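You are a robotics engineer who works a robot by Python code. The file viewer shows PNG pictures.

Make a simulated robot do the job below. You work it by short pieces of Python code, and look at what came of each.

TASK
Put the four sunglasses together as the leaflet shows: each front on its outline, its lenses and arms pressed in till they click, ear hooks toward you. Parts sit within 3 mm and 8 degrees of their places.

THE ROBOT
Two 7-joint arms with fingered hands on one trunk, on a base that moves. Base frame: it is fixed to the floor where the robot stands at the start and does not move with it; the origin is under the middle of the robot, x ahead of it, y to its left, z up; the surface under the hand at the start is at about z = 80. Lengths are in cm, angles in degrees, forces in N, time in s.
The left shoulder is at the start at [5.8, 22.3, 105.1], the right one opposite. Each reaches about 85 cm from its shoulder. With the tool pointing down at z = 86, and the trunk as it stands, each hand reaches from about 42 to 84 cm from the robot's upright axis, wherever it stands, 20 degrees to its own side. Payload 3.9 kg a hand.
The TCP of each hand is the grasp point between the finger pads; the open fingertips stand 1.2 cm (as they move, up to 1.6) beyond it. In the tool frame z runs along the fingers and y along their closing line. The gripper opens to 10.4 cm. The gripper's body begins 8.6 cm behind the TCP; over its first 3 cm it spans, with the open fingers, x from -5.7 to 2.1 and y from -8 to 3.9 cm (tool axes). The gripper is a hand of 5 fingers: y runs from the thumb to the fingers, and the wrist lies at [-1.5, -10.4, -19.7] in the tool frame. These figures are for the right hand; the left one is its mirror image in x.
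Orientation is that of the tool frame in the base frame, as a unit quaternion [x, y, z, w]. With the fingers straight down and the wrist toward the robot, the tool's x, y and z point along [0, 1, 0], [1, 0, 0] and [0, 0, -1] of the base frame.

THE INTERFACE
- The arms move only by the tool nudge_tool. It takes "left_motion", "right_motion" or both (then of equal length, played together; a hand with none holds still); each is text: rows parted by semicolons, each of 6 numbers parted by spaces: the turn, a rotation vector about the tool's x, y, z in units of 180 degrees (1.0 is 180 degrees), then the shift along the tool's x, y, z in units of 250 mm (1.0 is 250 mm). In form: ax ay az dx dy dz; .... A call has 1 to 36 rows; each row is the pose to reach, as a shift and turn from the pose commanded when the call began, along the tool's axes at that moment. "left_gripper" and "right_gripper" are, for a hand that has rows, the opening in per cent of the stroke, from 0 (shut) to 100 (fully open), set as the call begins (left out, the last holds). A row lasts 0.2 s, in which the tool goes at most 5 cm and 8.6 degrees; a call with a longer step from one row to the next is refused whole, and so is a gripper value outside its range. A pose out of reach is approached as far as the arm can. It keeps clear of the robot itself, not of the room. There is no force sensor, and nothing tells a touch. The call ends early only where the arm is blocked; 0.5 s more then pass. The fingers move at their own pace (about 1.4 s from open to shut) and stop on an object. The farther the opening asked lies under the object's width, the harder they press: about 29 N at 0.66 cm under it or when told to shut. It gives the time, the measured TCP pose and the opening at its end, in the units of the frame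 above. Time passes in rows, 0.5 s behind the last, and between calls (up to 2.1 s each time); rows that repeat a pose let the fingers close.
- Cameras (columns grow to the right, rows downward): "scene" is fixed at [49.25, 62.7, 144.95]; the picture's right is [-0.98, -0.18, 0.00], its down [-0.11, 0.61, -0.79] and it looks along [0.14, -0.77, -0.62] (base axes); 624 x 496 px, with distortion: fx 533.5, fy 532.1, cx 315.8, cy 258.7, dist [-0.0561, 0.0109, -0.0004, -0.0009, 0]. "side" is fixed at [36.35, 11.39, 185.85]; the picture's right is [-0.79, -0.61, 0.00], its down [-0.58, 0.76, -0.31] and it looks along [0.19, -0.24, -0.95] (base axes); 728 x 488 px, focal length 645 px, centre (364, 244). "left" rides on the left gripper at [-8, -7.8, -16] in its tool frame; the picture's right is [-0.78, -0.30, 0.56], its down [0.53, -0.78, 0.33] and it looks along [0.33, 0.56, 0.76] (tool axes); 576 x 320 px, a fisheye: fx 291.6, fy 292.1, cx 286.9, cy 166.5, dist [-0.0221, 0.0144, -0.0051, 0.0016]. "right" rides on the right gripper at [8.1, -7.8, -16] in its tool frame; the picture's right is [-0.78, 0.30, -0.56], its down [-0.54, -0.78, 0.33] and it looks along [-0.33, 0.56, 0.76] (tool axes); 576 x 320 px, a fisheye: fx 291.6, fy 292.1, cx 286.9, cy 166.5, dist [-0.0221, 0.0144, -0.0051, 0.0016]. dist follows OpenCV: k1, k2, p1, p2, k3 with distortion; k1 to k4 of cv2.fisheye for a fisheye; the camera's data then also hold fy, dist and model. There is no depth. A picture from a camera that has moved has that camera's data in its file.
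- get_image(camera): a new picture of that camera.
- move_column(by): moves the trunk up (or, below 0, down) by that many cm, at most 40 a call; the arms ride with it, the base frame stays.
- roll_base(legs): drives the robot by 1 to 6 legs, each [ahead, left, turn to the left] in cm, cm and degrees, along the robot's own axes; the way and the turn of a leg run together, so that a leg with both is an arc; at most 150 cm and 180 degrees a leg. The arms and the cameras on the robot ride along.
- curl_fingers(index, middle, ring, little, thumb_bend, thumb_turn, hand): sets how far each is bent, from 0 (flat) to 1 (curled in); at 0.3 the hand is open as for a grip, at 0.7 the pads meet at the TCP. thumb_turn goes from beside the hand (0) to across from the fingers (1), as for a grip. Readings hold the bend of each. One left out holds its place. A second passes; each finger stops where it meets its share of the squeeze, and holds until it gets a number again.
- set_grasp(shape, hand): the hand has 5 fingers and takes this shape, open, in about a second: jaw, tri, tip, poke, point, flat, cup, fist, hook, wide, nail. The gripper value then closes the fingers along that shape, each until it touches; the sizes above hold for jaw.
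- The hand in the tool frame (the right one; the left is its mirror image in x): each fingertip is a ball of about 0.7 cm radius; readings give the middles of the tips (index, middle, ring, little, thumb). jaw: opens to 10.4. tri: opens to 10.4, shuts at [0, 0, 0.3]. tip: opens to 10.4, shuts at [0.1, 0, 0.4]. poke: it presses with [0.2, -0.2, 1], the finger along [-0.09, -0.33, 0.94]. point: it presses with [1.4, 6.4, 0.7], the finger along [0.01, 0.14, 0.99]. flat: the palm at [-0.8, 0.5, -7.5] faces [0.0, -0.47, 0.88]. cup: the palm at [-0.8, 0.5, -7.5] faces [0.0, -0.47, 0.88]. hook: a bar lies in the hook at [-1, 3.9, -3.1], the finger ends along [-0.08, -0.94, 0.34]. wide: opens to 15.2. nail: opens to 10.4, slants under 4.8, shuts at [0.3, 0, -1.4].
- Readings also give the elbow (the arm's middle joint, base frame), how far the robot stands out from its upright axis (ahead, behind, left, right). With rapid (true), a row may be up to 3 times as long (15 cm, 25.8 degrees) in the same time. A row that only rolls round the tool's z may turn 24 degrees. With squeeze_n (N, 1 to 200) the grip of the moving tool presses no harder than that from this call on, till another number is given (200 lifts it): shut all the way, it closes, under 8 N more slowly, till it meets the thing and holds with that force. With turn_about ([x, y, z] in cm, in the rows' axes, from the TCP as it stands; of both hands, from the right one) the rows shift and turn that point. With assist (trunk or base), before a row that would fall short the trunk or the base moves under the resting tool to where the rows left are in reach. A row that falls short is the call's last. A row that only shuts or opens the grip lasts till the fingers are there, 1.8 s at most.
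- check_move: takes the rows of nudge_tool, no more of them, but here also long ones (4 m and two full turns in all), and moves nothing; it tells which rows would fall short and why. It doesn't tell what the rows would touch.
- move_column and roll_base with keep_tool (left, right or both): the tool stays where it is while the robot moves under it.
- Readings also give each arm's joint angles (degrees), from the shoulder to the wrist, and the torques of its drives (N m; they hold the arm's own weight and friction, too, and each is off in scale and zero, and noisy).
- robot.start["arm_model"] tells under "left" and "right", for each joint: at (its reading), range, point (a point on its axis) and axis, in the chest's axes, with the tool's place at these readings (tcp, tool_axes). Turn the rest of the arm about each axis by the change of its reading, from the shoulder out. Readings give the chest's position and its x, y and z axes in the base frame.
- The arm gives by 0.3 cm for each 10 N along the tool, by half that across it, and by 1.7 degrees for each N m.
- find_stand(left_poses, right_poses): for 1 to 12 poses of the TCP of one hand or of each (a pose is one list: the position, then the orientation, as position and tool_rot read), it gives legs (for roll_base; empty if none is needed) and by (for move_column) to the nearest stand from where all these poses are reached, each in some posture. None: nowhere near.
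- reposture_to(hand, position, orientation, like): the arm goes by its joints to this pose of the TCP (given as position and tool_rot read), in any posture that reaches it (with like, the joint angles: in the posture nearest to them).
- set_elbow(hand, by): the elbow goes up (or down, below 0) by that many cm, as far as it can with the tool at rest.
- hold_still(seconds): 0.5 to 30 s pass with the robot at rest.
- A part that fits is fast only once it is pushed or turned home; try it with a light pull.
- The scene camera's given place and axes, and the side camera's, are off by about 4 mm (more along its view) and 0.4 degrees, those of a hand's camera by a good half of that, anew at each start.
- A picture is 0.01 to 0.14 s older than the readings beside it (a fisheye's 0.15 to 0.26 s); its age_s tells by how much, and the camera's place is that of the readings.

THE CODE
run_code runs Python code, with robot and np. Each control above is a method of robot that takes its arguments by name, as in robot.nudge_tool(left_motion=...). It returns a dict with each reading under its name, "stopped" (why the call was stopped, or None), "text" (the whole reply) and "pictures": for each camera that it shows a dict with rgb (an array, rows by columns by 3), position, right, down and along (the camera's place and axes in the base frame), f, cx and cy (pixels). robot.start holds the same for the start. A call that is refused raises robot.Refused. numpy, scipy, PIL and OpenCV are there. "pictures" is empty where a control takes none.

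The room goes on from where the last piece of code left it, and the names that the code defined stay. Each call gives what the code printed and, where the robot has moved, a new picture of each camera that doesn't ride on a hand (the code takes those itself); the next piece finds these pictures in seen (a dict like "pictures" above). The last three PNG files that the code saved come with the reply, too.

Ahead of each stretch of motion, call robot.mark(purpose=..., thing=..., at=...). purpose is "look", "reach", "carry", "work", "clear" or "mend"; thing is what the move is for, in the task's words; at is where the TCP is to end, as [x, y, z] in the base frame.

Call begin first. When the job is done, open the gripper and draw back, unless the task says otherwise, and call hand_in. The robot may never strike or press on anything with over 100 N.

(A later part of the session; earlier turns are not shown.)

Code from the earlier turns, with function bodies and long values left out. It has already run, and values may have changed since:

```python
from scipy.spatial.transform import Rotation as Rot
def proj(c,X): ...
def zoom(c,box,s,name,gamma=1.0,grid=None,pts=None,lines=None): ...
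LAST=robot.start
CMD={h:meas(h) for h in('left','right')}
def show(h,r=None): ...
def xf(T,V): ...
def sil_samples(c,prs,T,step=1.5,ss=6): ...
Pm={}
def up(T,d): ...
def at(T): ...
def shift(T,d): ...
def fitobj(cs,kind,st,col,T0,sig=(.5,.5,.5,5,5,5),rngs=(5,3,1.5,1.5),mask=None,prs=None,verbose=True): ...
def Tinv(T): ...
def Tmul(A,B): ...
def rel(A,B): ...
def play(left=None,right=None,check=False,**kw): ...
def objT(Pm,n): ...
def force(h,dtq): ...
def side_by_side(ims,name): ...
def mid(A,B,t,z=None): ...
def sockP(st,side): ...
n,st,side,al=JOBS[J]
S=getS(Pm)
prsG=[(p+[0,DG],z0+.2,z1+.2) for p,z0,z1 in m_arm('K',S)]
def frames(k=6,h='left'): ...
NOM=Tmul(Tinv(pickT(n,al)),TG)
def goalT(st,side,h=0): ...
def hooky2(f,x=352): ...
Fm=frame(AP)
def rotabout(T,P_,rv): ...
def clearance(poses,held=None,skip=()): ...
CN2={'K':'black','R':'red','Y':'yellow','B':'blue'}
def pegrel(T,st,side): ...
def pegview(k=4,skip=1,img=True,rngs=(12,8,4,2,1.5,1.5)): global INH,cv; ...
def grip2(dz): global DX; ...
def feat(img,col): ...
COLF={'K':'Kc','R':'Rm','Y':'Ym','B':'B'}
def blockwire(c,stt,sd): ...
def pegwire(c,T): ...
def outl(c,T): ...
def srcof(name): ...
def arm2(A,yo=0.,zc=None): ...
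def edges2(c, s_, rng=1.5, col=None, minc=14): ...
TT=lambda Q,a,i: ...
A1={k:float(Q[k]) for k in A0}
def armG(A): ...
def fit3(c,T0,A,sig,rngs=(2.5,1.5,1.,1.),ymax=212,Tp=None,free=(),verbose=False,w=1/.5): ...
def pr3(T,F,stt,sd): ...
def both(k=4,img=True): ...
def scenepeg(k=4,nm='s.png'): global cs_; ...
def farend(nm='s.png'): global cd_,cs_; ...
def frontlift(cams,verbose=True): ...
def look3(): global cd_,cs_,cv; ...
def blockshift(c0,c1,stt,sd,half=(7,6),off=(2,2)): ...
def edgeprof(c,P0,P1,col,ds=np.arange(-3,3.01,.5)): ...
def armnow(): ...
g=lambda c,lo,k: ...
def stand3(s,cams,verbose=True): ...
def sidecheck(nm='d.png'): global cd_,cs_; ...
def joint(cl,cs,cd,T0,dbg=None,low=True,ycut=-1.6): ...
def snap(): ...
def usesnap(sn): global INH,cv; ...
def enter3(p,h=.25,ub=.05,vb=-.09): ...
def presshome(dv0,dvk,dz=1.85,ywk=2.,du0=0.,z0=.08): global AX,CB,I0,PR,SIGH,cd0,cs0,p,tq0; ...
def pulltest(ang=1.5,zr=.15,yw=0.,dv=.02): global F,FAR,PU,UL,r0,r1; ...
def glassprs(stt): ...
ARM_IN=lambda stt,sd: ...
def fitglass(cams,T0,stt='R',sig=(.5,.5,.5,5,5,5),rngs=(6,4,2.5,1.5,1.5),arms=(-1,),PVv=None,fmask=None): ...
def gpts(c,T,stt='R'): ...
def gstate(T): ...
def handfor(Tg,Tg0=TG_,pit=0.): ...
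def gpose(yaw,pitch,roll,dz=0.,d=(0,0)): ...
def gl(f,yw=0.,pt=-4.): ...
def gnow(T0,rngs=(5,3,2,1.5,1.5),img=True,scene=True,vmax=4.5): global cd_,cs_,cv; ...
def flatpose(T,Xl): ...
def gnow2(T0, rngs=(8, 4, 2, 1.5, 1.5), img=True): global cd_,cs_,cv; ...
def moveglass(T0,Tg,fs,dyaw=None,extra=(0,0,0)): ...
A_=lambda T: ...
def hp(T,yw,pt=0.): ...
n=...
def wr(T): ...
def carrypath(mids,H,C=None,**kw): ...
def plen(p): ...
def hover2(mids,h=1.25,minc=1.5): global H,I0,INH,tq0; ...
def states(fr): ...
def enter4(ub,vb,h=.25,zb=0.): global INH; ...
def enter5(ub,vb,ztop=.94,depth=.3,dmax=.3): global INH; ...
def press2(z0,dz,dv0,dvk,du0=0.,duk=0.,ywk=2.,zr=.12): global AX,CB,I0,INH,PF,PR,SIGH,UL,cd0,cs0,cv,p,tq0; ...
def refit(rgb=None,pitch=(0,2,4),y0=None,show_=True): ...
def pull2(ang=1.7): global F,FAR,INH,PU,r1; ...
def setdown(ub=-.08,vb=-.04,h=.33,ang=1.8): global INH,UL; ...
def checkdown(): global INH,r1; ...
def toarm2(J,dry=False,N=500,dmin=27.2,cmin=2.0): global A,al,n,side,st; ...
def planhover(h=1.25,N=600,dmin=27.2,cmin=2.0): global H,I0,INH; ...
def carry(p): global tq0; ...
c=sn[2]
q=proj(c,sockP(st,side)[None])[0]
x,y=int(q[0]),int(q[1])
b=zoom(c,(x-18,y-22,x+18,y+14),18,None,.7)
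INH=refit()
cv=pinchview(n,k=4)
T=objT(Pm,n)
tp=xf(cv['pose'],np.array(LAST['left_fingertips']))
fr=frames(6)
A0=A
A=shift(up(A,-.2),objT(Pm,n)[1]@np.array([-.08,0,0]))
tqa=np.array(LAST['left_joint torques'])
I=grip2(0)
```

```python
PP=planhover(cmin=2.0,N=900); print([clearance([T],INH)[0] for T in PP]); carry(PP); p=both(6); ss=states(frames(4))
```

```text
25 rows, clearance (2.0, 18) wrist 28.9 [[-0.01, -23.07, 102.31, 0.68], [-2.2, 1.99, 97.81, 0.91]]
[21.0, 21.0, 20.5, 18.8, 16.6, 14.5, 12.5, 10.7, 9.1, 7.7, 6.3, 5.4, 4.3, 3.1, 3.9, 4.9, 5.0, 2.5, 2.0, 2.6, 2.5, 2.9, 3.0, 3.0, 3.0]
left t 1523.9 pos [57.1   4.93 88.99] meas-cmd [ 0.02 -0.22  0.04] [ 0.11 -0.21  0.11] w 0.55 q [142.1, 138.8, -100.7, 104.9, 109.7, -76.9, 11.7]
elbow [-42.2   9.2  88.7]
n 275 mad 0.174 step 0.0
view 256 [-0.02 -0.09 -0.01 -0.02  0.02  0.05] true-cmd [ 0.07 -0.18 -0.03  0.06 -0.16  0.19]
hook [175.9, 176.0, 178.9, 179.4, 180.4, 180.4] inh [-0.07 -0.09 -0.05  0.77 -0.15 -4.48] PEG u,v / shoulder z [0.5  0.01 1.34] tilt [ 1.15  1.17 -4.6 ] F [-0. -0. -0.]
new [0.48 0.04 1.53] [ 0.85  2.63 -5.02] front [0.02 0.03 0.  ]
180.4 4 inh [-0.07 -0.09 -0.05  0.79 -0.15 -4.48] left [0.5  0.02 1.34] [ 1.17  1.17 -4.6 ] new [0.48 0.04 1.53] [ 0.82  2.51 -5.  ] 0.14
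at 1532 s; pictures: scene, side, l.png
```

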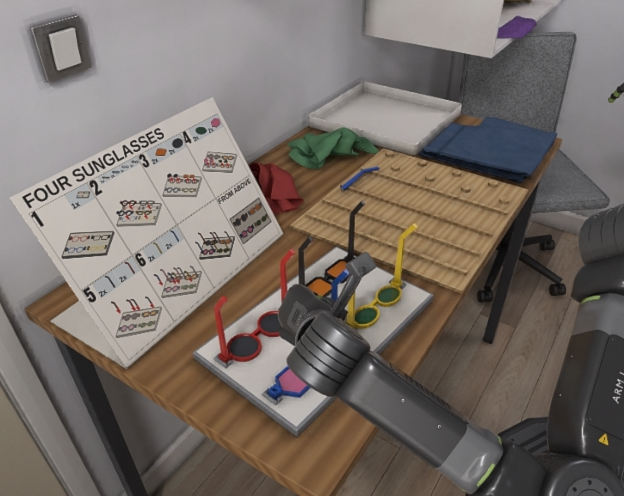

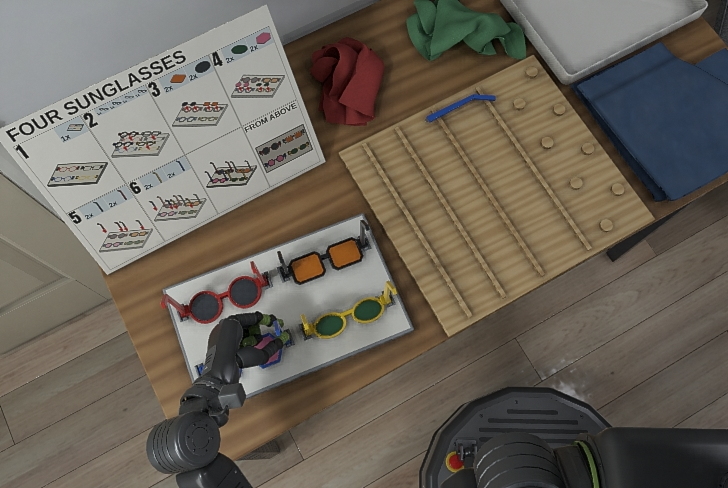

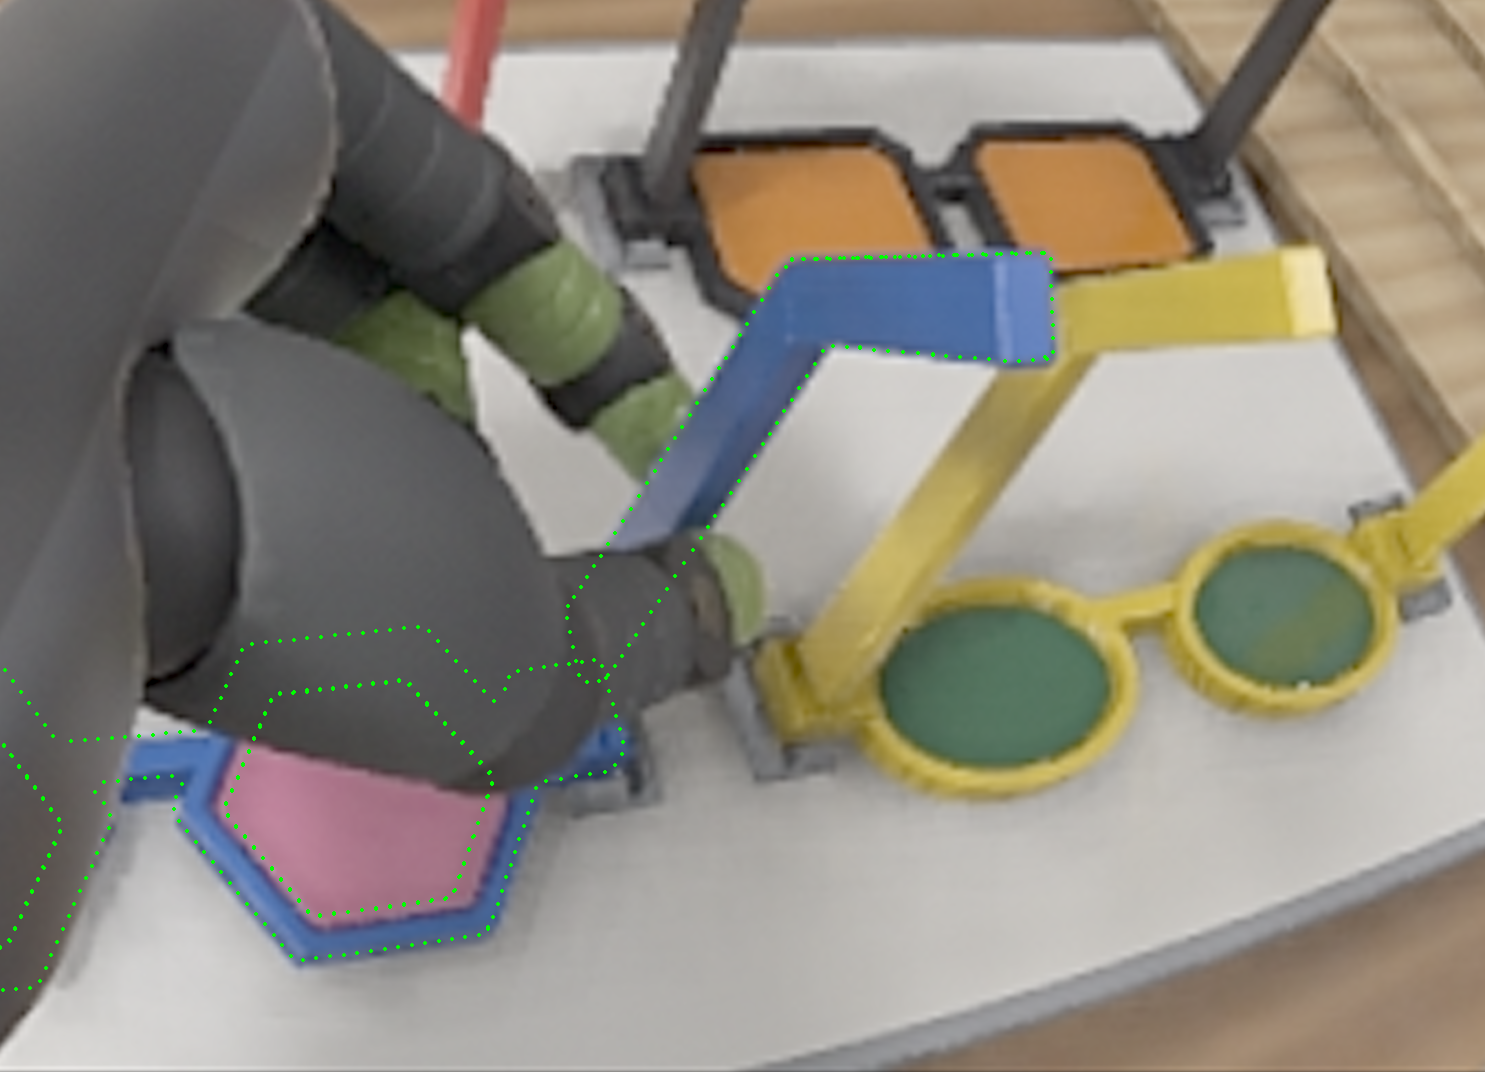

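```python
sn=snap(); Tj=joint(*sn,dbg='s.png',low=False)
```

```text
hook [165.9 166.  166. ] left only [ 0.22 -0.09  1.35] [ 0.63  0.96 -0.48]
joint [0.06 0.19 1.39] [1.54 3.29 0.42] {'lx': 0.09, 'ly': 0.03, 'lz': -0.03, 'sx': -0.2, 'sy': -0.05, 'dx': -0.17, 'dy': -0.02, 'bs': -0.01, 'bd': 0.4, 'bl': 0.13} [144, 147, 88] [0.17, 0.17, 0.1]
at 1537 s; pictures: s.png
```

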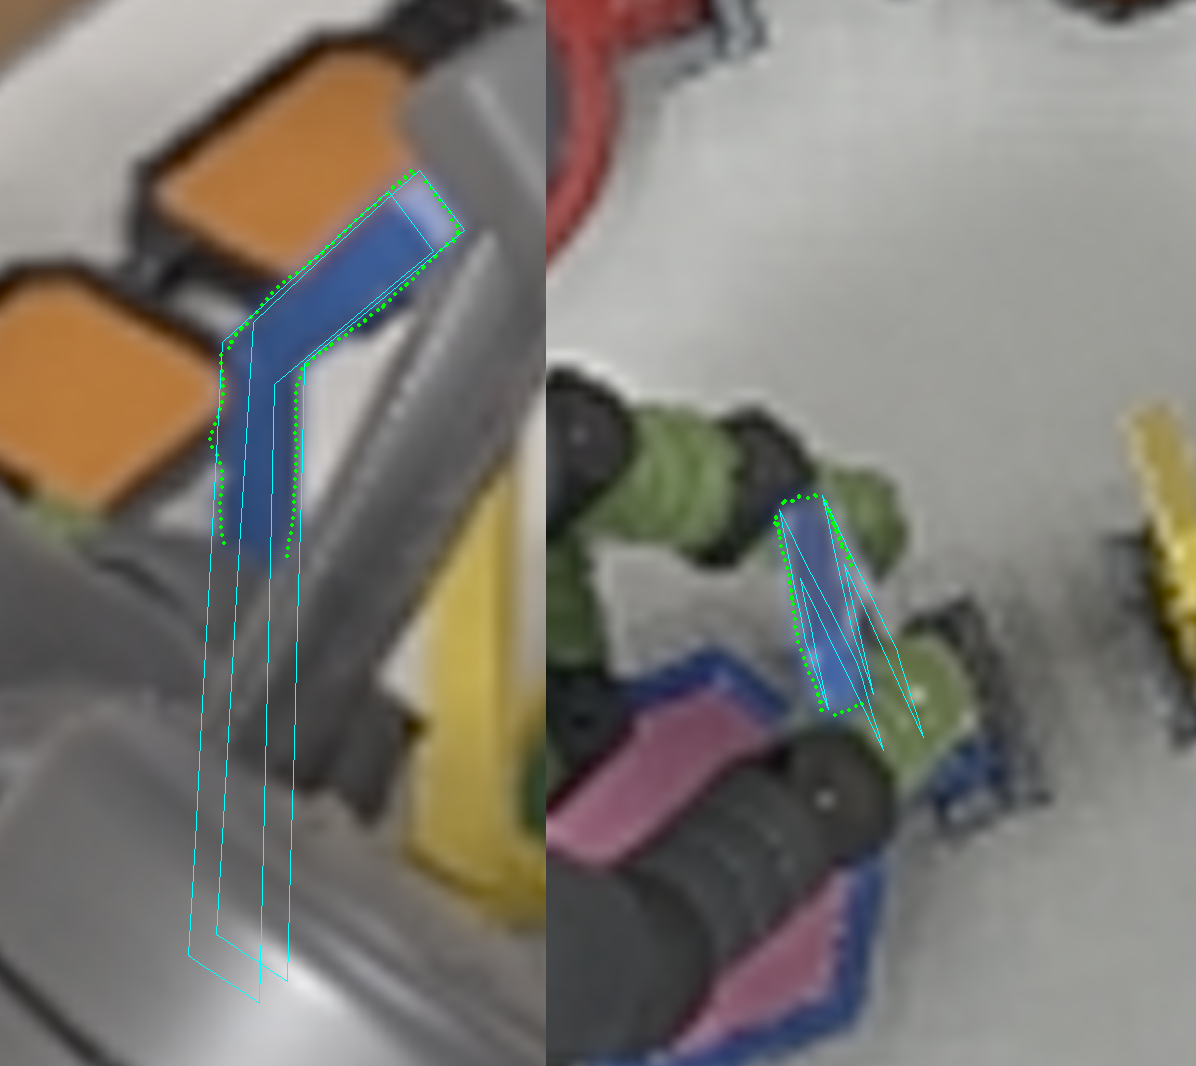

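```python
ss=states([{'rgb':sn[0]['rgb']}])
cl=sn[0]
for sig in [(.1,.1,.06,6,8,6),(.15,.15,.15,6,8,6),(.3,.3,.3,6,8,6)]:
    T3,s_,r=fit3(cl,sn[3],A1,sig,verbose=True); print(sig,pr3(T3,objT(Pm,'F'+st),st,side),rel(T3,goalT(st,side))[3:],rel(Tmul(Tinv(cv['pose']),T3),NOM))
a=zoom(cl,(275,135,375,235),9,None,.6,pts=s_['e'],lines=outl(cl,T3))
# standing yellow arm as a reference for the cameras' offsets
G=up(goalT('Y',1),.25)
for nm,cams in(('left',[cl]),('side',[sn[2]]),('side+scene',[sn[1],sn[2]])):
    T_=fitobj(cams,'arm','Y','Y',G,sig=(.02,.03,.02,2,1,2),rngs=(4,3,2,1.5,1.5),prs=prsG,mask=lambda c_,s_,V:(V[s_['a'],1]>2.0)|((c_['name']=='left')&(s_['p'][:,0]<366)&(s_['p'][:,1]<196)),verbose=False); print(nm,rel(T_,G),'knee',np.round(Fm.T@(xf(T_,np.array([0,-5.,0]))-xf(G,np.array([0,-5.,0]))),2))
c=sn[2]; q=proj(c,sockP(st,side)[None])[0]; x,y=int(q[0]),int(q[1]); b=zoom(c,(x-20,y-24,x+16,y+12),25,None,.7); side_by_side([a,b],'l.png')
```

```text
166.0 1 inh [ 0.   -0.12 -0.11  0.2  -0.34 -0.38] left [ 0.22 -0.09  1.35] [ 0.62  0.97 -0.49] new [0.1  0.03 1.37] [ 1.04  1.88 -0.11] 0.2
n 153 mad 0.2 sd [0.04 0.05 0.03 0.26 0.54 0.23] {}
(0.1, 0.1, 0.06, 6, 8, 6) [0.1  0.03 1.37] [ 1.04  1.88 -0.11] [-0.09 -0.14 -0.03  0.61  0.58  0.01]
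n 155 mad 0.18 sd [0.05 0.06 0.04 0.26 0.57 0.23] {}
(0.15, 0.15, 0.15, 6, 8, 6) [-0.1   0.2   1.49] [1.49 3.23 0.4 ] [-0.25 -0.26  0.09  1.05  1.92  0.52]
n 150 mad 0.18 sd [0.06 0.06 0.05 0.26 0.57 0.23] {}
(0.3, 0.3, 0.3, 6, 8, 6) [-0.23  0.3   1.67] [1.5  4.19 0.37] [-0.38 -0.43  0.2   1.06  2.88  0.49]
Traceback (most recent call last):
  File "code337", line 9, in <module>
    T_=fitobj(cams,'arm','Y','Y',G,sig=(.02,.03,.02,2,1,2),rngs=(4,3,2,1.5,1.5),prs=prsG,mask=lambda c_,s_,V:(V[s_['a'],1]>2.0)|((c_['name']=='left')&(s_['p'][:,0]<366)&(s_['p'][:,1]<196)),verbose=False); print(nm,rel(T_,G),'knee',np.round(Fm.T@(xf(T_,np.array([0,-5.,0]))-xf(G,np.array([0,-5.,0]))),2))
  File "code22", line 24, in fitobj
    sd=gn(Q,pr,B,iters=3,hub=max(.5,rng/3),verbose=False)
  File "code16", line 55, in gn
    allr=np.concatenate(allr)
ValueError: need at least one array to concatenate
at 1537 s; pictures: none, as the robot has not moved
```

```python
INH=Tmul(Tinv(cv['pose']),sn[3]); tq0=np.array(LAST['left_joint torques'])
if enter5(.11,-.14,ztop=.96,depth=.38,dmax=.25): p=pegview(3)
```

```text
no calm state
at 1548 s; pictures: none, as the robot has not moved
```

```python
fr=frames(8); print([round(hooky2(f),1) for f in fr]); ss=states(fr)
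```

```text
[182.2, 182.2, 182.2, 182.2, 182.2, 182.2, 182.2, 182.2]
182.2 8 inh [-0.07 -0.08 -0.04  0.77  0.03 -5.09] left [0.56 0.02 1.33] [ 1.15  1.36 -5.21] new [0.54 0.02 1.41] [ 0.92  2.04 -5.27] 0.17
at 1554 s; pictures: none, as the robot has not moved
```

```python
INH=ss[-1][2]; T=Tmul(cv['pose'],INH); P0=pegrel(T,st,side); rv=Fm@np.array([0,4.,0])
T2=rotabout(T,T[0],rv); P2=pegrel(T2,st,side); print(P0,P2,rel(T2,goalT(st,side))[3:])
d=Fm@np.array([.11-P2[0],-.14-P2[1],1.14-P2[2]]); C0=CMD['left']; W=[shift(rotabout(C0,T[0],rv*f),d*f) for f in(.3,.75,1,1)]; print(clearance([W[-1],up(W[-1],-1)]))
robot.mark(purpose='carry',thing=CN2[st]+' arm',at=at(up(W[-1],-.85))); play(left=W); show('left'); p=both(4)
```

```text
[0.56 0.02 1.33] [0.21 0.02 1.32] [ 1.1   1.4  -1.21]
(2.9, 0)
left t 1555.5 pos [57.02  5.05 88.86] meas-cmd [ 0.09 -0.    0.08] [-0.01  0.13 -0.03] w 0.49 q [140.2, 137.1, -100.7, 104.3, 109.8, -78.2, 14.8]
n 284 mad 0.228 step 0.001
view 257 [-0.1  -0.03 -0.07  0.05  0.01  0.08] true-cmd [ 0.   -0.04  0.   -0.03  0.13  0.12]
hook [168.7, 170.0, 170.0, 170.0] inh [-0.01 -0.14 -0.08  0.53  1.09 -1.94] PEG u,v / shoulder z [-0.24 -0.13  1.23] tilt [0.62 2.51 2.15] F [ 0.9 -2.5 -1. ]
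new [-0.23 -0.13  1.34] [0.23 3.28 1.68] front [0.05 0.07 0.  ]
at 1559 s; pictures: scene, side, l.png
```

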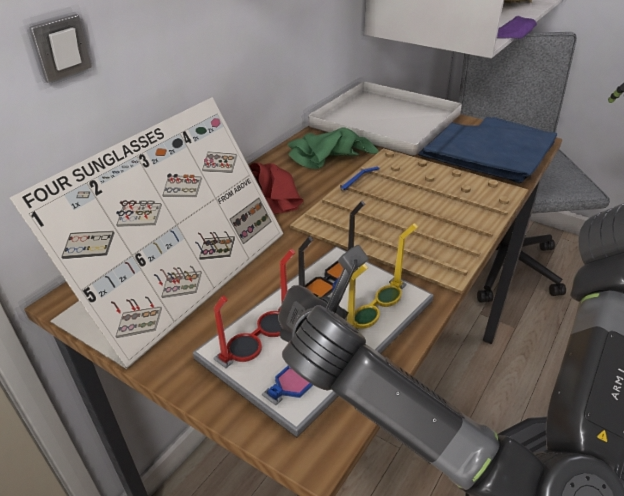

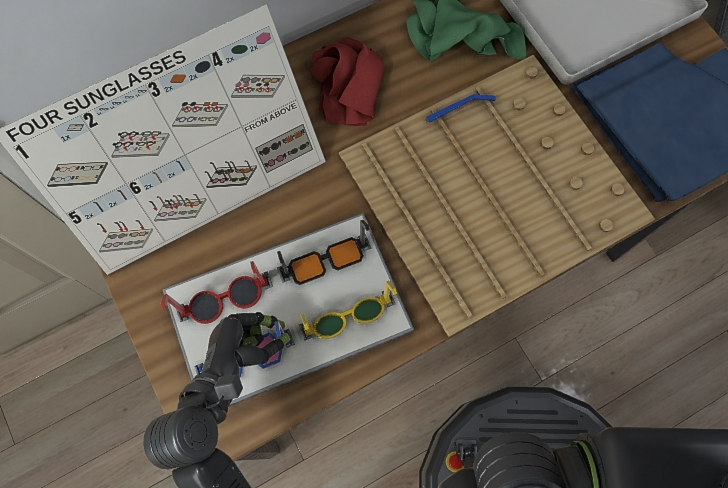

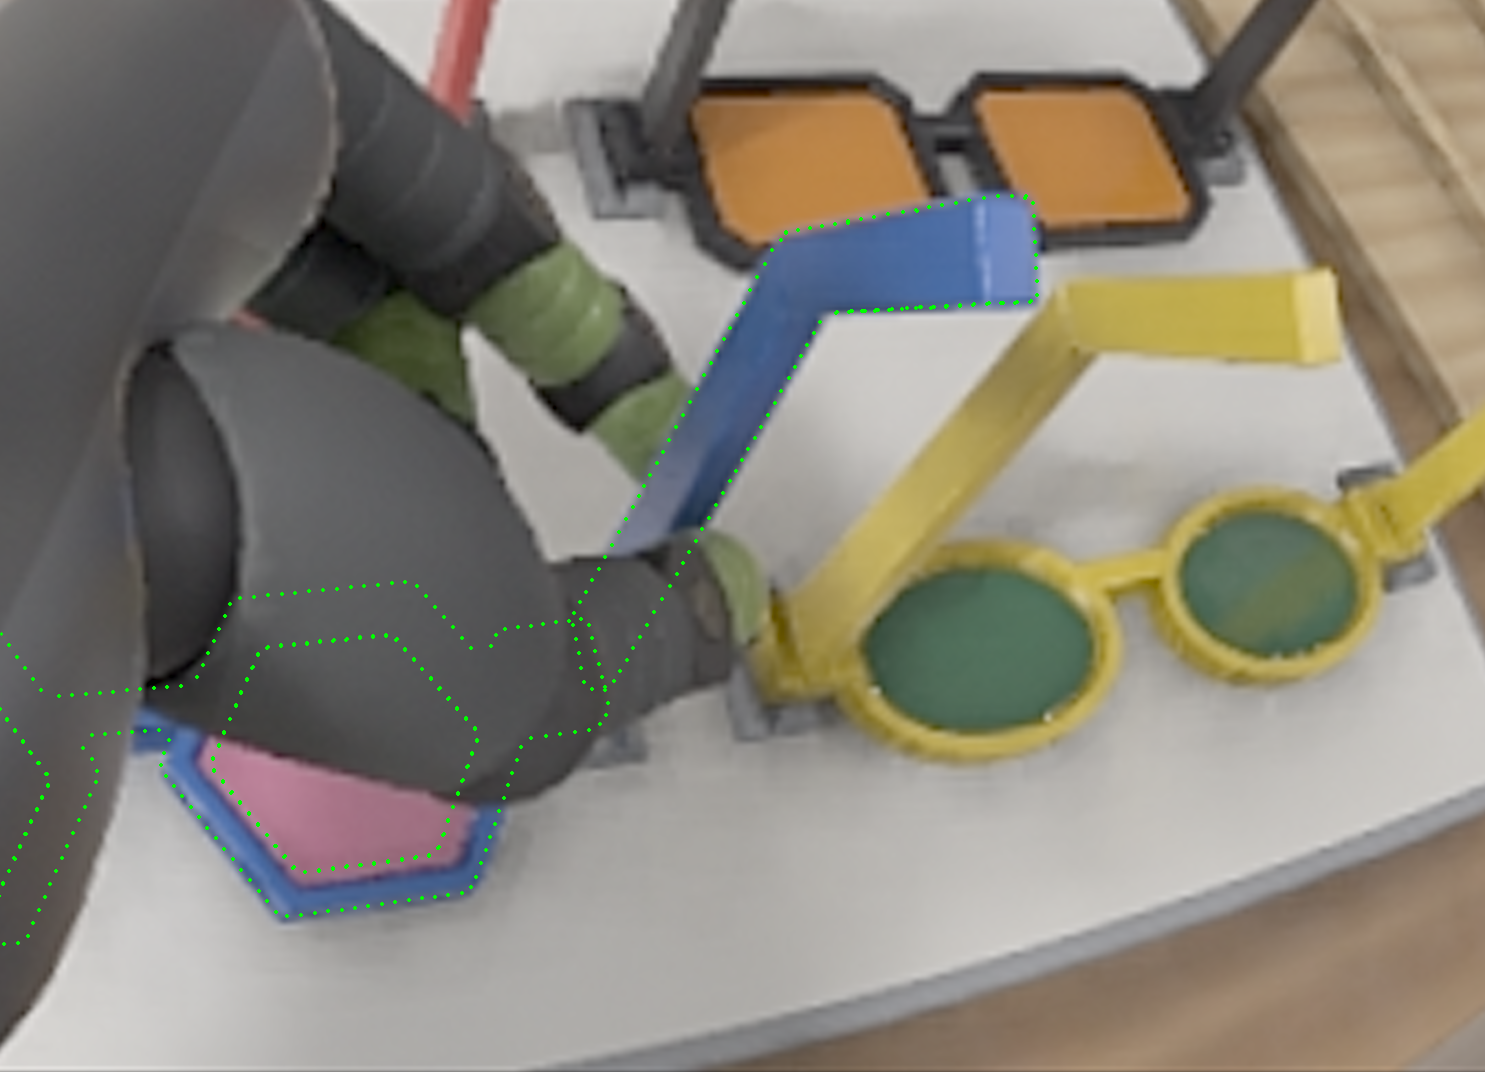

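```python
sn=snap(); Tj=joint(*sn,dbg='s.png',low=False); ss=states([{'rgb':sn[0]['rgb']}])
G=up(goalT('Y',1),.25); cl=dict(sn[0]); cl.pop('discs',None)
for nm,cams in(('left',[cl]),('side',[sn[2]]),('side+scene',[sn[1],sn[2]])):
  try:
    T_=fitobj(cams,'arm','Y','Y',G,sig=(.02,.03,.02,2,1,2),rngs=(4,3,2,1.5,1.5),prs=prsG,mask=lambda c_,s_,V:(V[s_['a'],1]>2.0),verbose=False); print(nm,rel(T_,G),'knee',np.round(Fm.T@(xf(T_,np.array([0,-5.,0]))-xf(G,np.array([0,-5.,0]))),2))
  except Exception as e: print(nm,e)
```

```text
hook [175.5 175.4 175.4] left only [-0.13 -0.24  1.3 ] [-0.31  1.51  0.3 ]
joint [-0.09 -0.28  1.44] [-1.    2.27  0.06] {'lx': 0.04, 'ly': 0.03, 'lz': -0.07, 'sx': -0.11, 'sy': -0.08, 'dx': -0.04, 'dy': -0.03, 'bs': 0.84, 'bd': 0.04, 'bl': 0.27} [227, 41, 67] [0.24, 0.19, 0.12]
175.4 1 inh [-0.07 -0.2  -0.1  -0.42  0.05 -3.79] left [-0.13 -0.24  1.3 ] [-0.32  1.43  0.31] new [-0.13 -0.32  1.58] [-1.45  2.14 -0.33] 0.27
left [-0.01  0.01 -0.   -0.27  0.27  0.02] knee [-0.01  0.02 -0.01]
side [-0.    0.    0.04 -0.54 -0.55 -0.15] knee [-0.01  0.09 -0.  ]
side+scene [-0.   -0.01  0.03 -0.57 -0.37  0.12] knee [0.01 0.08 0.01]
at 1572 s; pictures: s.png
```

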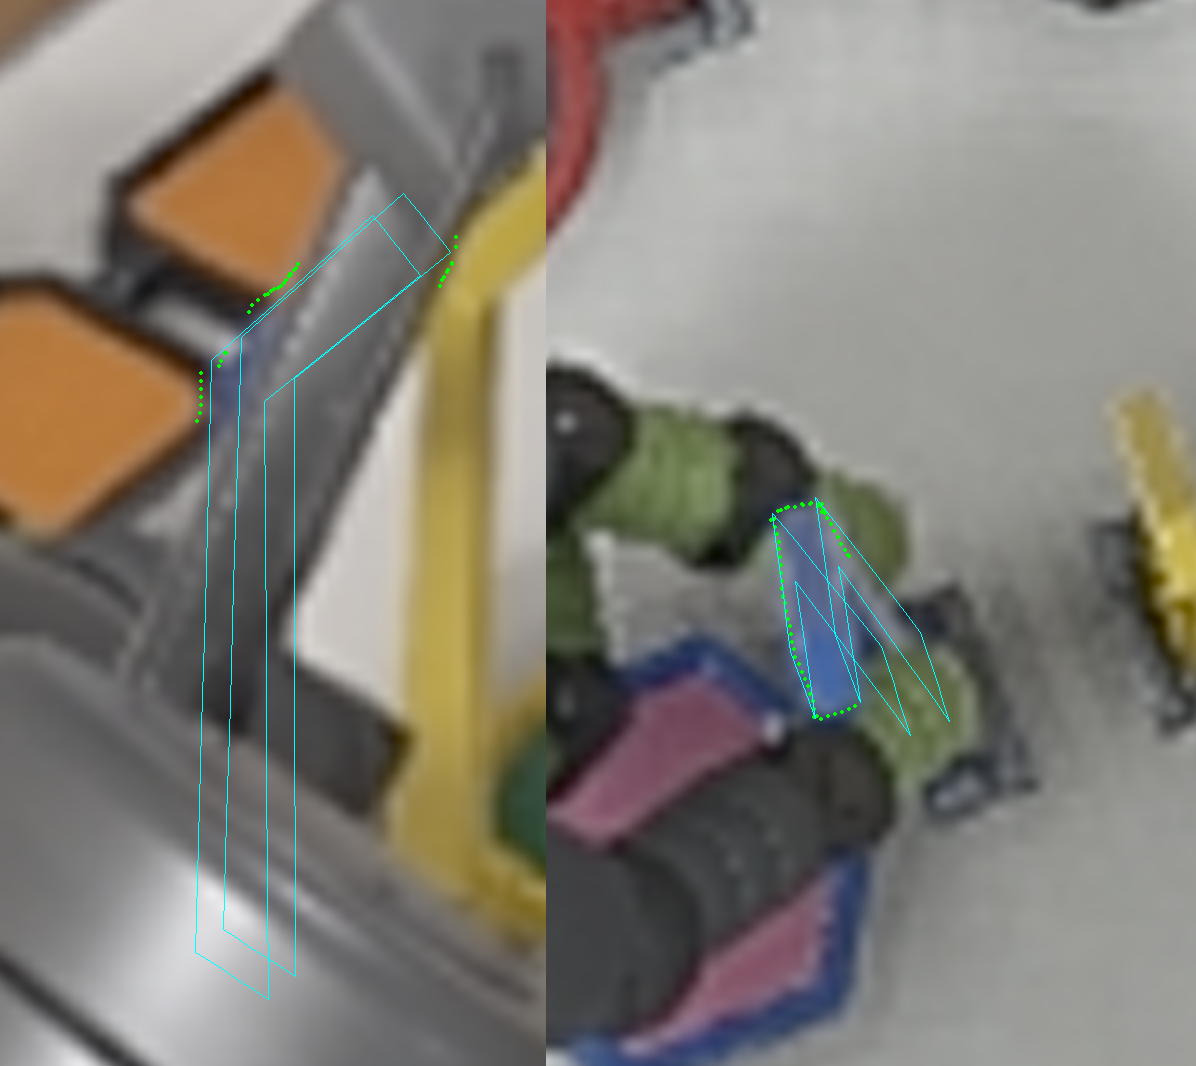

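```python
INH=Tmul(Tinv(cv['pose']),sn[3]); tq0=np.array(LAST['left_joint torques'])
if enter5(.06,-.07,ztop=.98,depth=.38,dmax=.32): p=pegview(3)
```

```text
hook 175.3 0 peg [-0.13 -0.23  1.3 ] shift 0.19 0.16
left t 1575.8 pos [57.31  5.05 88.01] meas-cmd [ 0.13 -0.05 -0.07] [-0.18  0.21  0.05] w 0.64 q [140.4, 137.2, -102.0, 103.4, 109.7, -77.5, 13.6]
n 312 mad 0.192 step 0.001
view 258 [-0.05 -0.08 -0.06  0.09 -0.02 -0.01] true-cmd [ 0.07 -0.09 -0.17 -0.07  0.1   0.07]
hook [174.9, 177.7, 177.7] inh [ 0.15 -0.48 -0.22 -2.05  4.24 -6.48] PEG u,v / shoulder z [ 0.59 -0.38  0.69] tilt [-2.15  5.61 -2.4 ] F [ 0.7 -0.7 -0.3]
at 1578 s; pictures: scene, side, l.png
```

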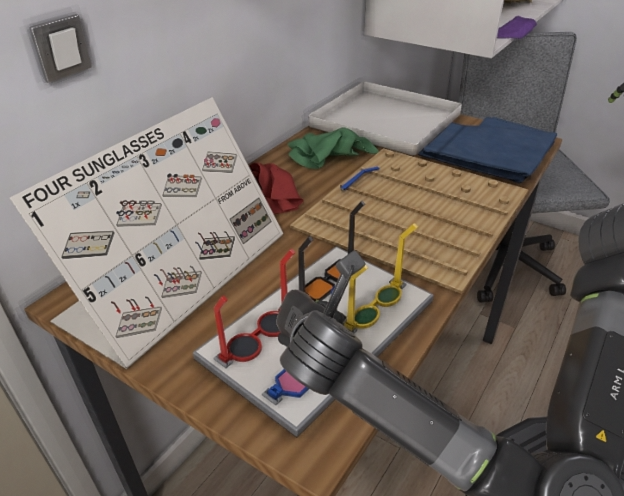

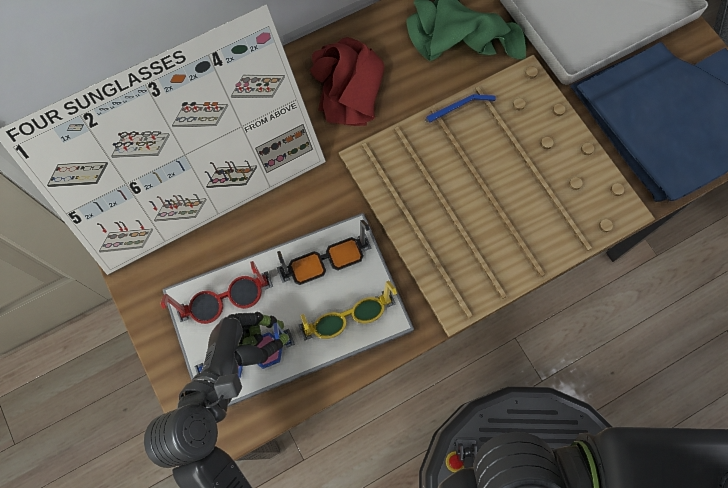

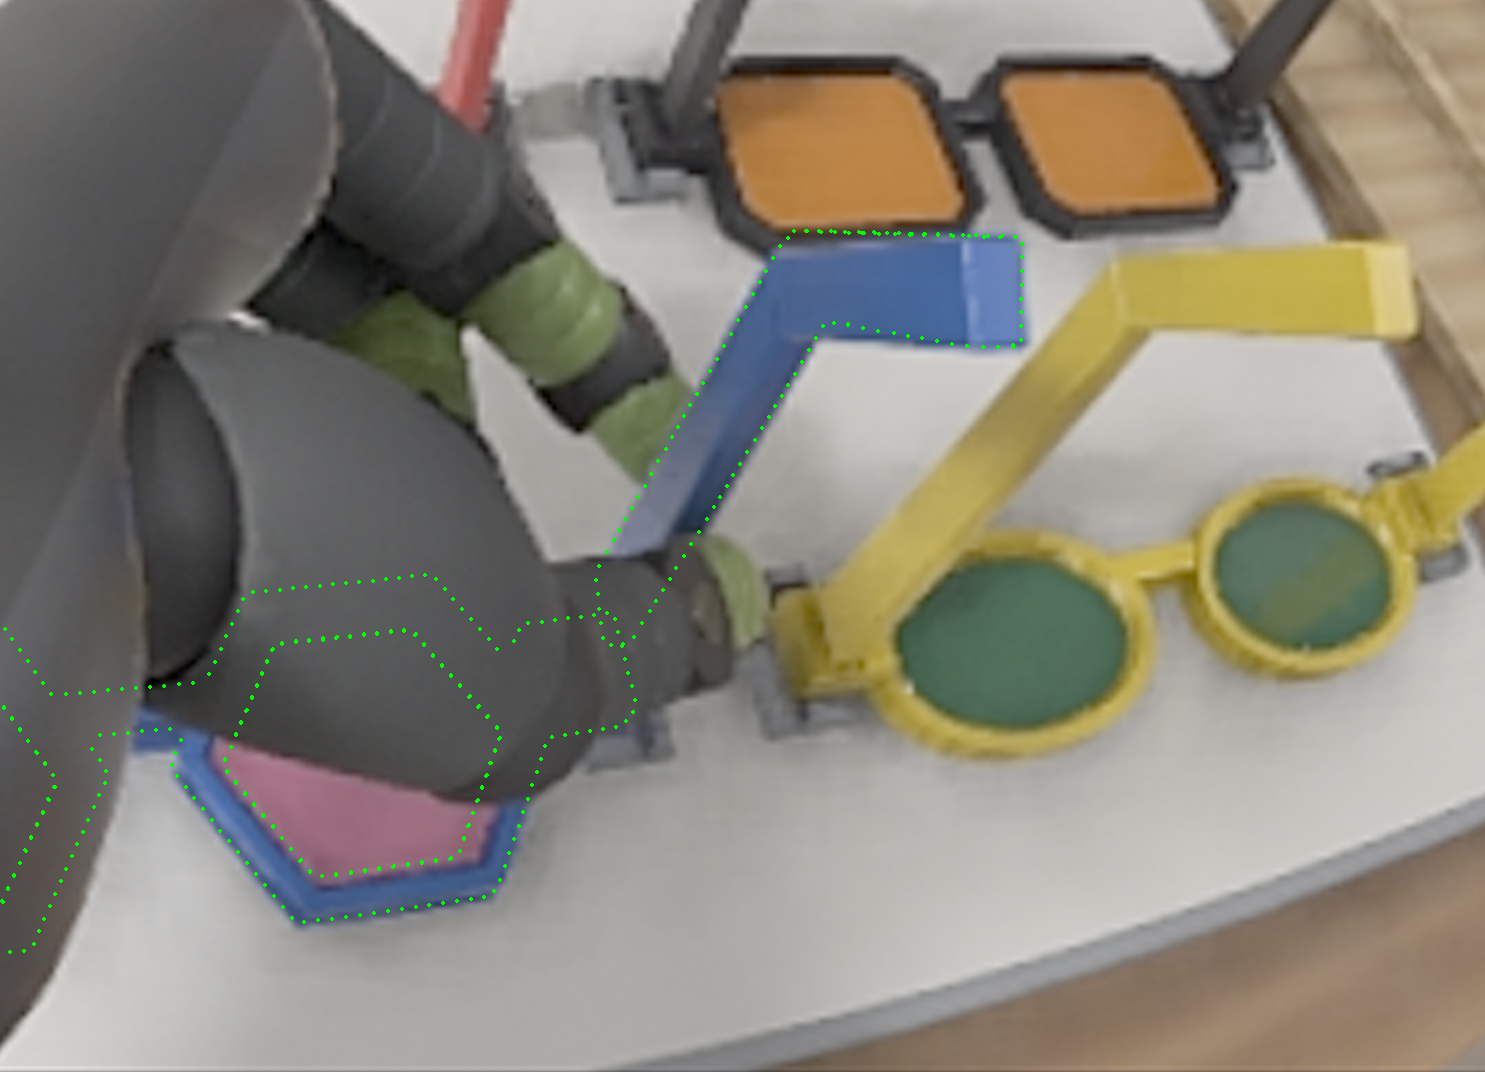

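```python
print(srcof('feat'))
g=cv['rgb'].astype(float); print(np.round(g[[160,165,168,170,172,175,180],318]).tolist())
```

```text
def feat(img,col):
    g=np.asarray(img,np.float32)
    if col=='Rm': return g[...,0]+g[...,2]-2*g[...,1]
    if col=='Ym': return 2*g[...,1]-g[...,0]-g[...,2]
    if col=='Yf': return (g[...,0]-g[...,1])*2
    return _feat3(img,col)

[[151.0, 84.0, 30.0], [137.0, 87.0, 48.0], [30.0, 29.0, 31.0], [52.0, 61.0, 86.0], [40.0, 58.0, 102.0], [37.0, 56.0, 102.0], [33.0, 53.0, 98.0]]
at 1578 s; pictures: none, as the robot has not moved
```

```python
_feat4=feat
def feat(img,col):
    if col=='Bm':
        g=np.asarray(img,np.float32); return np.maximum(g[...,2]-.5*(g[...,0]+g[...,1]),-4)*1.5
    return _feat4(img,col)
COLF['B']='Bm'
for k in [k for k in Pm if isinstance(k,tuple) and k[0]=='bias' and k[-1]=='B']: Pm[k[:-1]+('Bm',)]=Pm[k]
INH=Tmul(NOM,(np.array([-.05,-.12,-.08]),Rot.from_rotvec(np.radians([0,0,-4])).as_matrix()))
ss=states([{'rgb':cv['rgb']}]); INH=ss[0][2]; T=ss[0][3]
zoom(cv,(270,135,385,280),8,'l.png',.6,pts=sil_samples(cv,prsG,T,step=2.5)['p']); print('tips',np.round((np.array(LAST['left_fingertips'])[[0,4]]-INH[0])@INH[1],2).tolist())
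```

```text
177.7 1 inh [-0.08 -0.12 -0.08 -1.04  0.62 -3.58] left [ 0.1  -0.12  0.35] [-0.98  2.02  0.49] new [ 0.09 -0.17  0.66] [-2.01  3.14 -0.15] 0.29
tips [[0.9, -0.05, -0.11], [-1.04, -0.06, -0.03]]
at 1578 s; pictures: l.png
```

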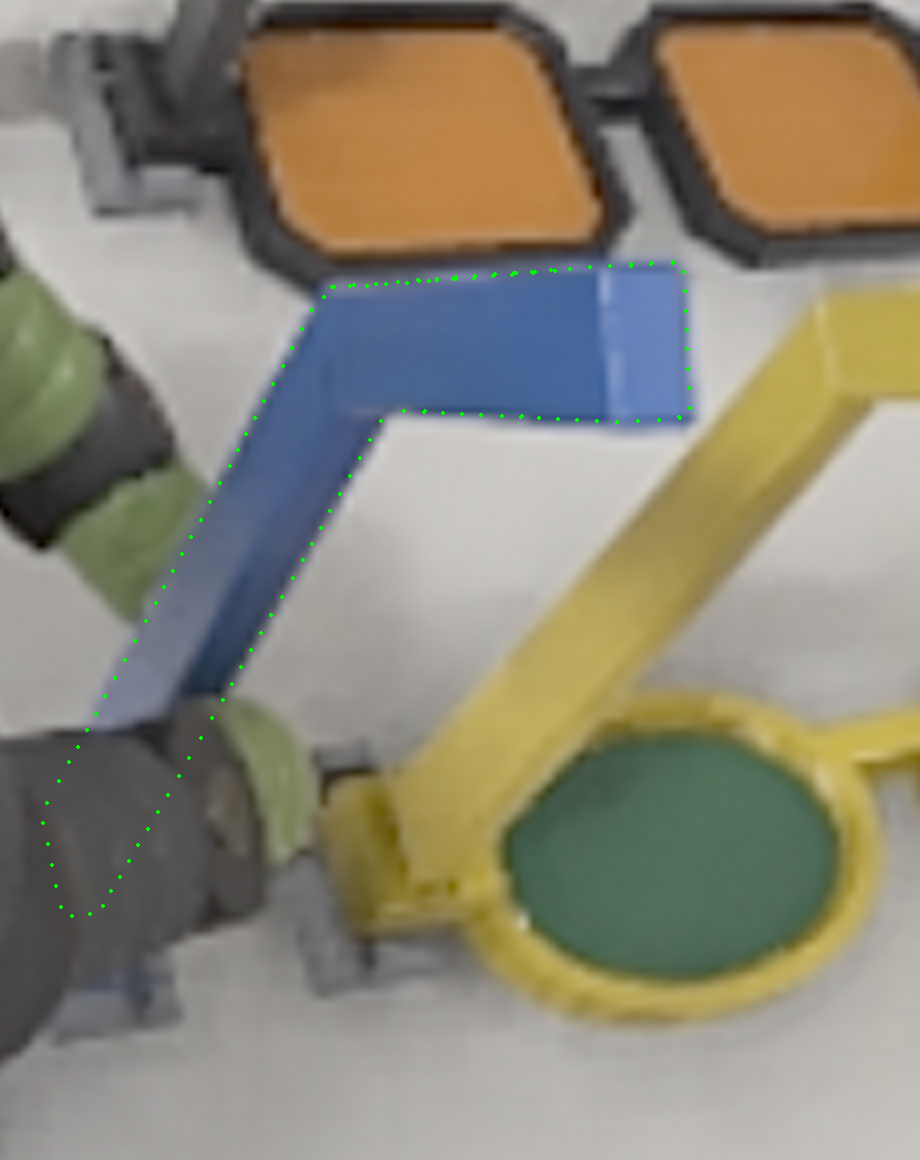

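```python
press2(.06,1.45,-.05,.15,-.03,.08); INH=refit(pitch=(-2,0,2)); print('tips',np.round((np.array(LAST['left_fingertips'])[[0,4]]-INH[0])@INH[1],2).tolist())
```

```text
left t 1584.3 pos [57.21  5.06 87.42] meas-cmd [-0.05 -0.1   0.85] [-0.41 -0.74 -0.21] w 0.39 q [140.2, 139.1, -102.7, 105.0, 108.2, -74.6, 14.3]
press force [-1.9 -0.1 19.4]
left t 1586.7 pos [57.08  5.01 87.88] meas-cmd [-0.06 -0.08 -0.02] [-0.14  0.05 -0.07] w 0.46 q [141.0, 137.6, -102.2, 103.6, 109.3, -77.9, 13.4]
n 316 mad 0.195 step 0.001
view 259 [ 0.03  0.03 -0.05  0.1  -0.05  0.01] true-cmd [-0.04 -0.04 -0.08 -0.05 -0.03 -0.05]
hook [173.4, 173.3, 173.1] inh [-0.1  -0.35 -0.05 -0.93  2.98 -3.27] PEG u,v / shoulder z [-0.07 -0.12  0.49] tilt [-0.86  4.51  0.7 ] F [-0.5  2.   0.5]
tips [[1.14, 0.13, -0.09], [-0.86, 0.14, -0.15]]
-2 inh [-0.1  -0.35 -0.05 -0.92  2.99 -3.26] [-0.07 -0.12  0.48] [-0.85  4.52  0.7 ] new [ 0.11 -0.29  0.93] [-2.43  6.38 -1.06] 0.33 188
0 inh [-0.1  -0.34 -0.05 -0.91  2.96 -3.24] [-0.07 -0.12  0.48] [-0.84  4.49  0.72] new [ 0.12 -0.3   0.92] [-2.47  6.32 -1.1 ] 0.33 190
2 inh [-0.1  -0.34 -0.05 -0.9   3.   -3.24] [-0.07 -0.12  0.48] [-0.83  4.53  0.72] new [ 0.12 -0.3   0.92] [-2.47  6.32 -1.1 ] 0.33 190
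tips [[1.14, 0.13, -0.09], [-0.86, 0.13, -0.15]]
at 1593 s; pictures: scene, side, s.png, l.png
```

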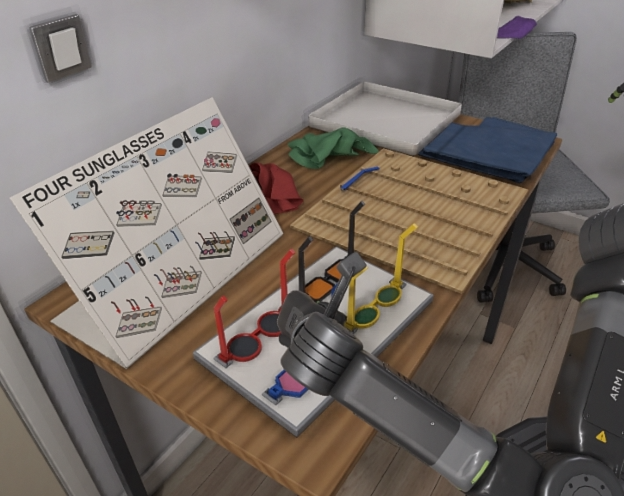

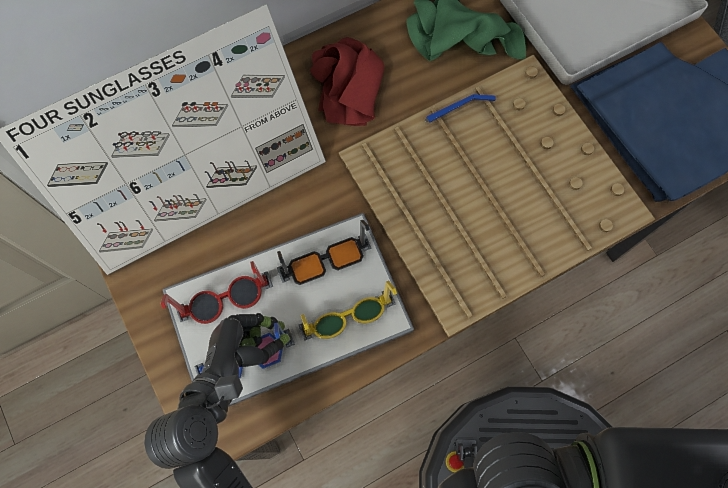

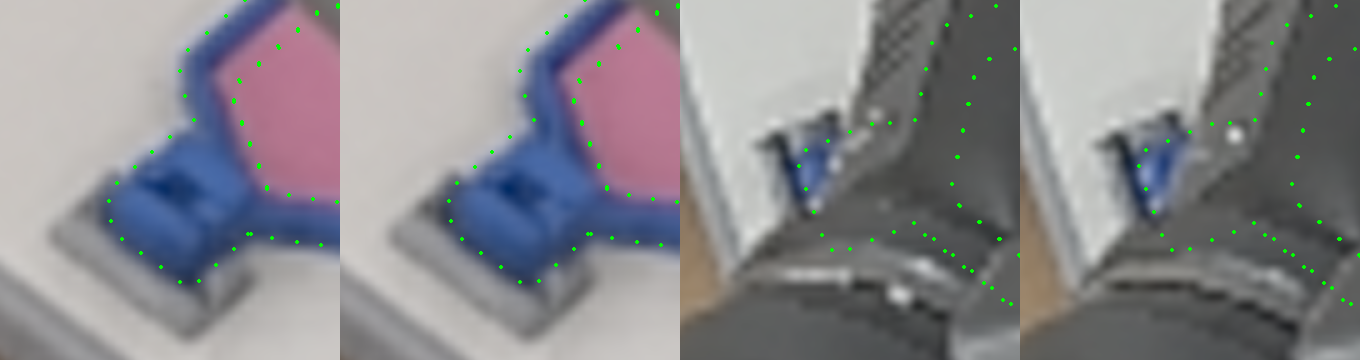

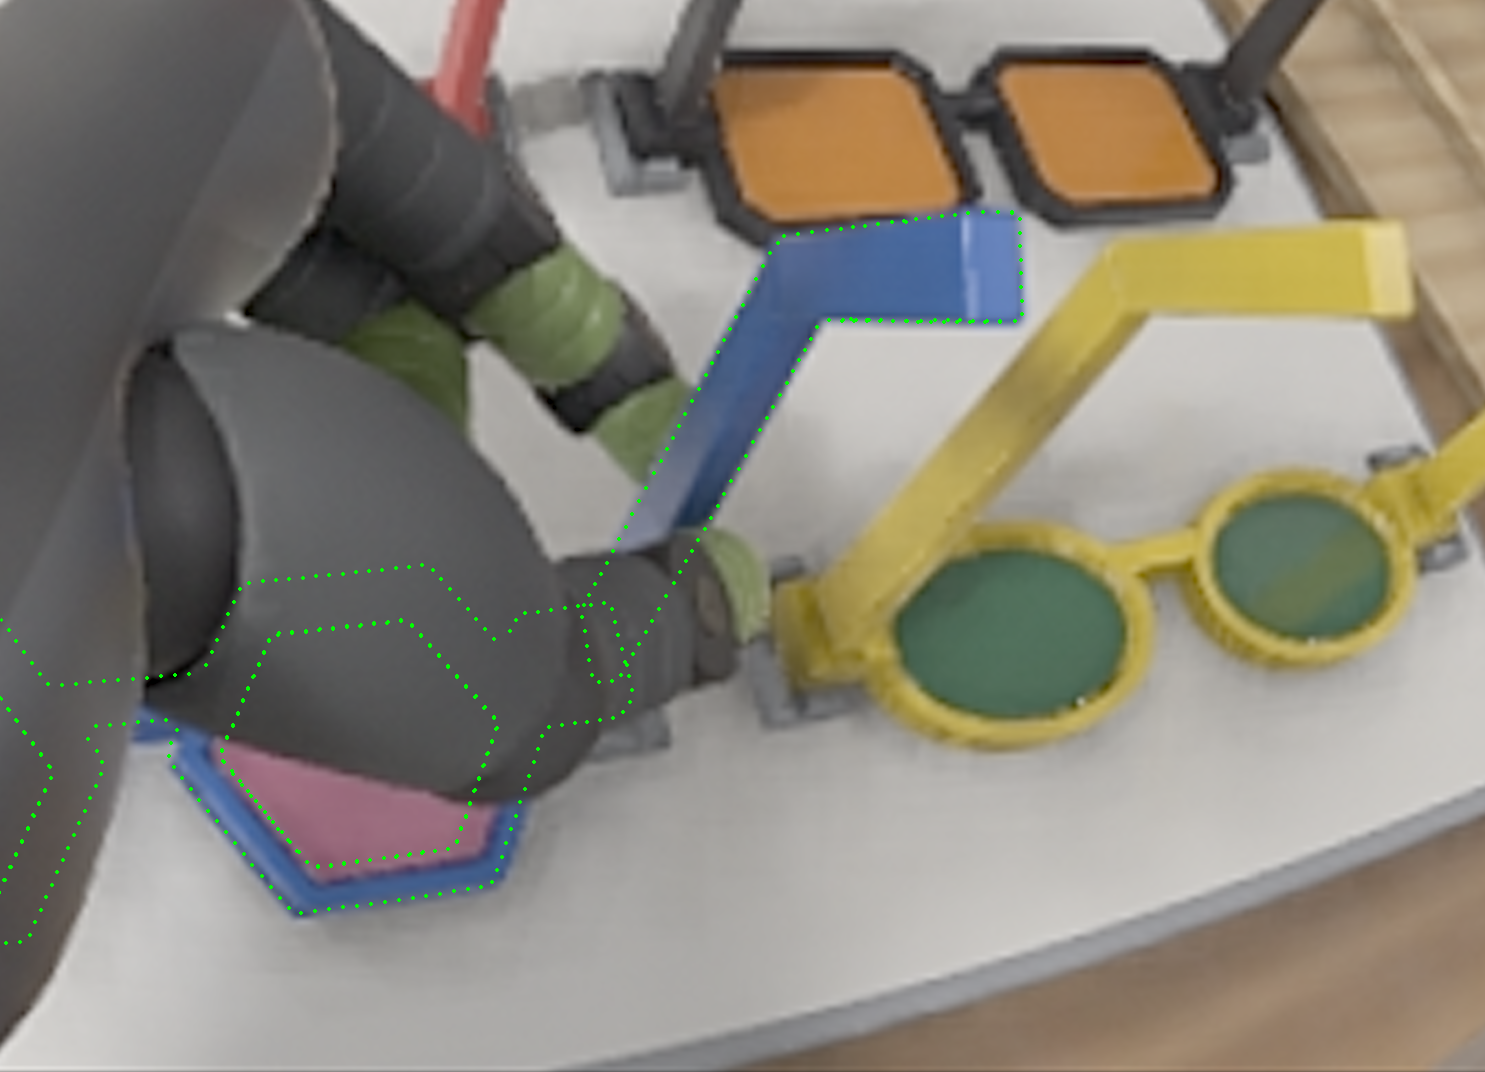

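```python
pull2(1.7)
```

```text
left t 1594.5 pos [57.26  5.18 88.2 ] meas-cmd [ 0.03 -0.07 -0.11] [ 0.1   0.02 -0.28] w 0.45 q [141.3, 137.3, -101.9, 102.6, 110.6, -78.5, 13.4]
n 258 mad 0.225 step 0.0
view 260 [-0.03  0.    0.01  0.01  0.01  0.01] true-cmd [-0.01 -0.03 -0.06  0.12 -0.09 -0.19]
-3 inh [-0.12 -0.26 -0.09 -1.26  2.34 -2.55] [-0.15 -0.11  0.84] [-2.68  4.02  1.41] new [-0.2  -0.03  0.93] [-2.48  5.6   1.44] 0.17 234
0 inh [-0.12 -0.25 -0.09 -1.24  2.31 -2.52] [-0.15 -0.11  0.83] [-2.66  3.99  1.44] new [-0.2  -0.03  0.93] [-2.48  5.59  1.44] 0.17 234
3 inh [-0.12 -0.25 -0.09 -1.22  2.33 -2.52] [-0.15 -0.11  0.83] [-2.64  4.01  1.44] new [-0.2  -0.03  0.93] [-2.48  5.6   1.44] 0.17 234
F [ 0.6 -0.7 -0.1]
tips [[0.96, 0.09, -0.11], [-1.01, 0.11, -0.08]]
at 1600 s; pictures: scene, side, l.png, s.png
```

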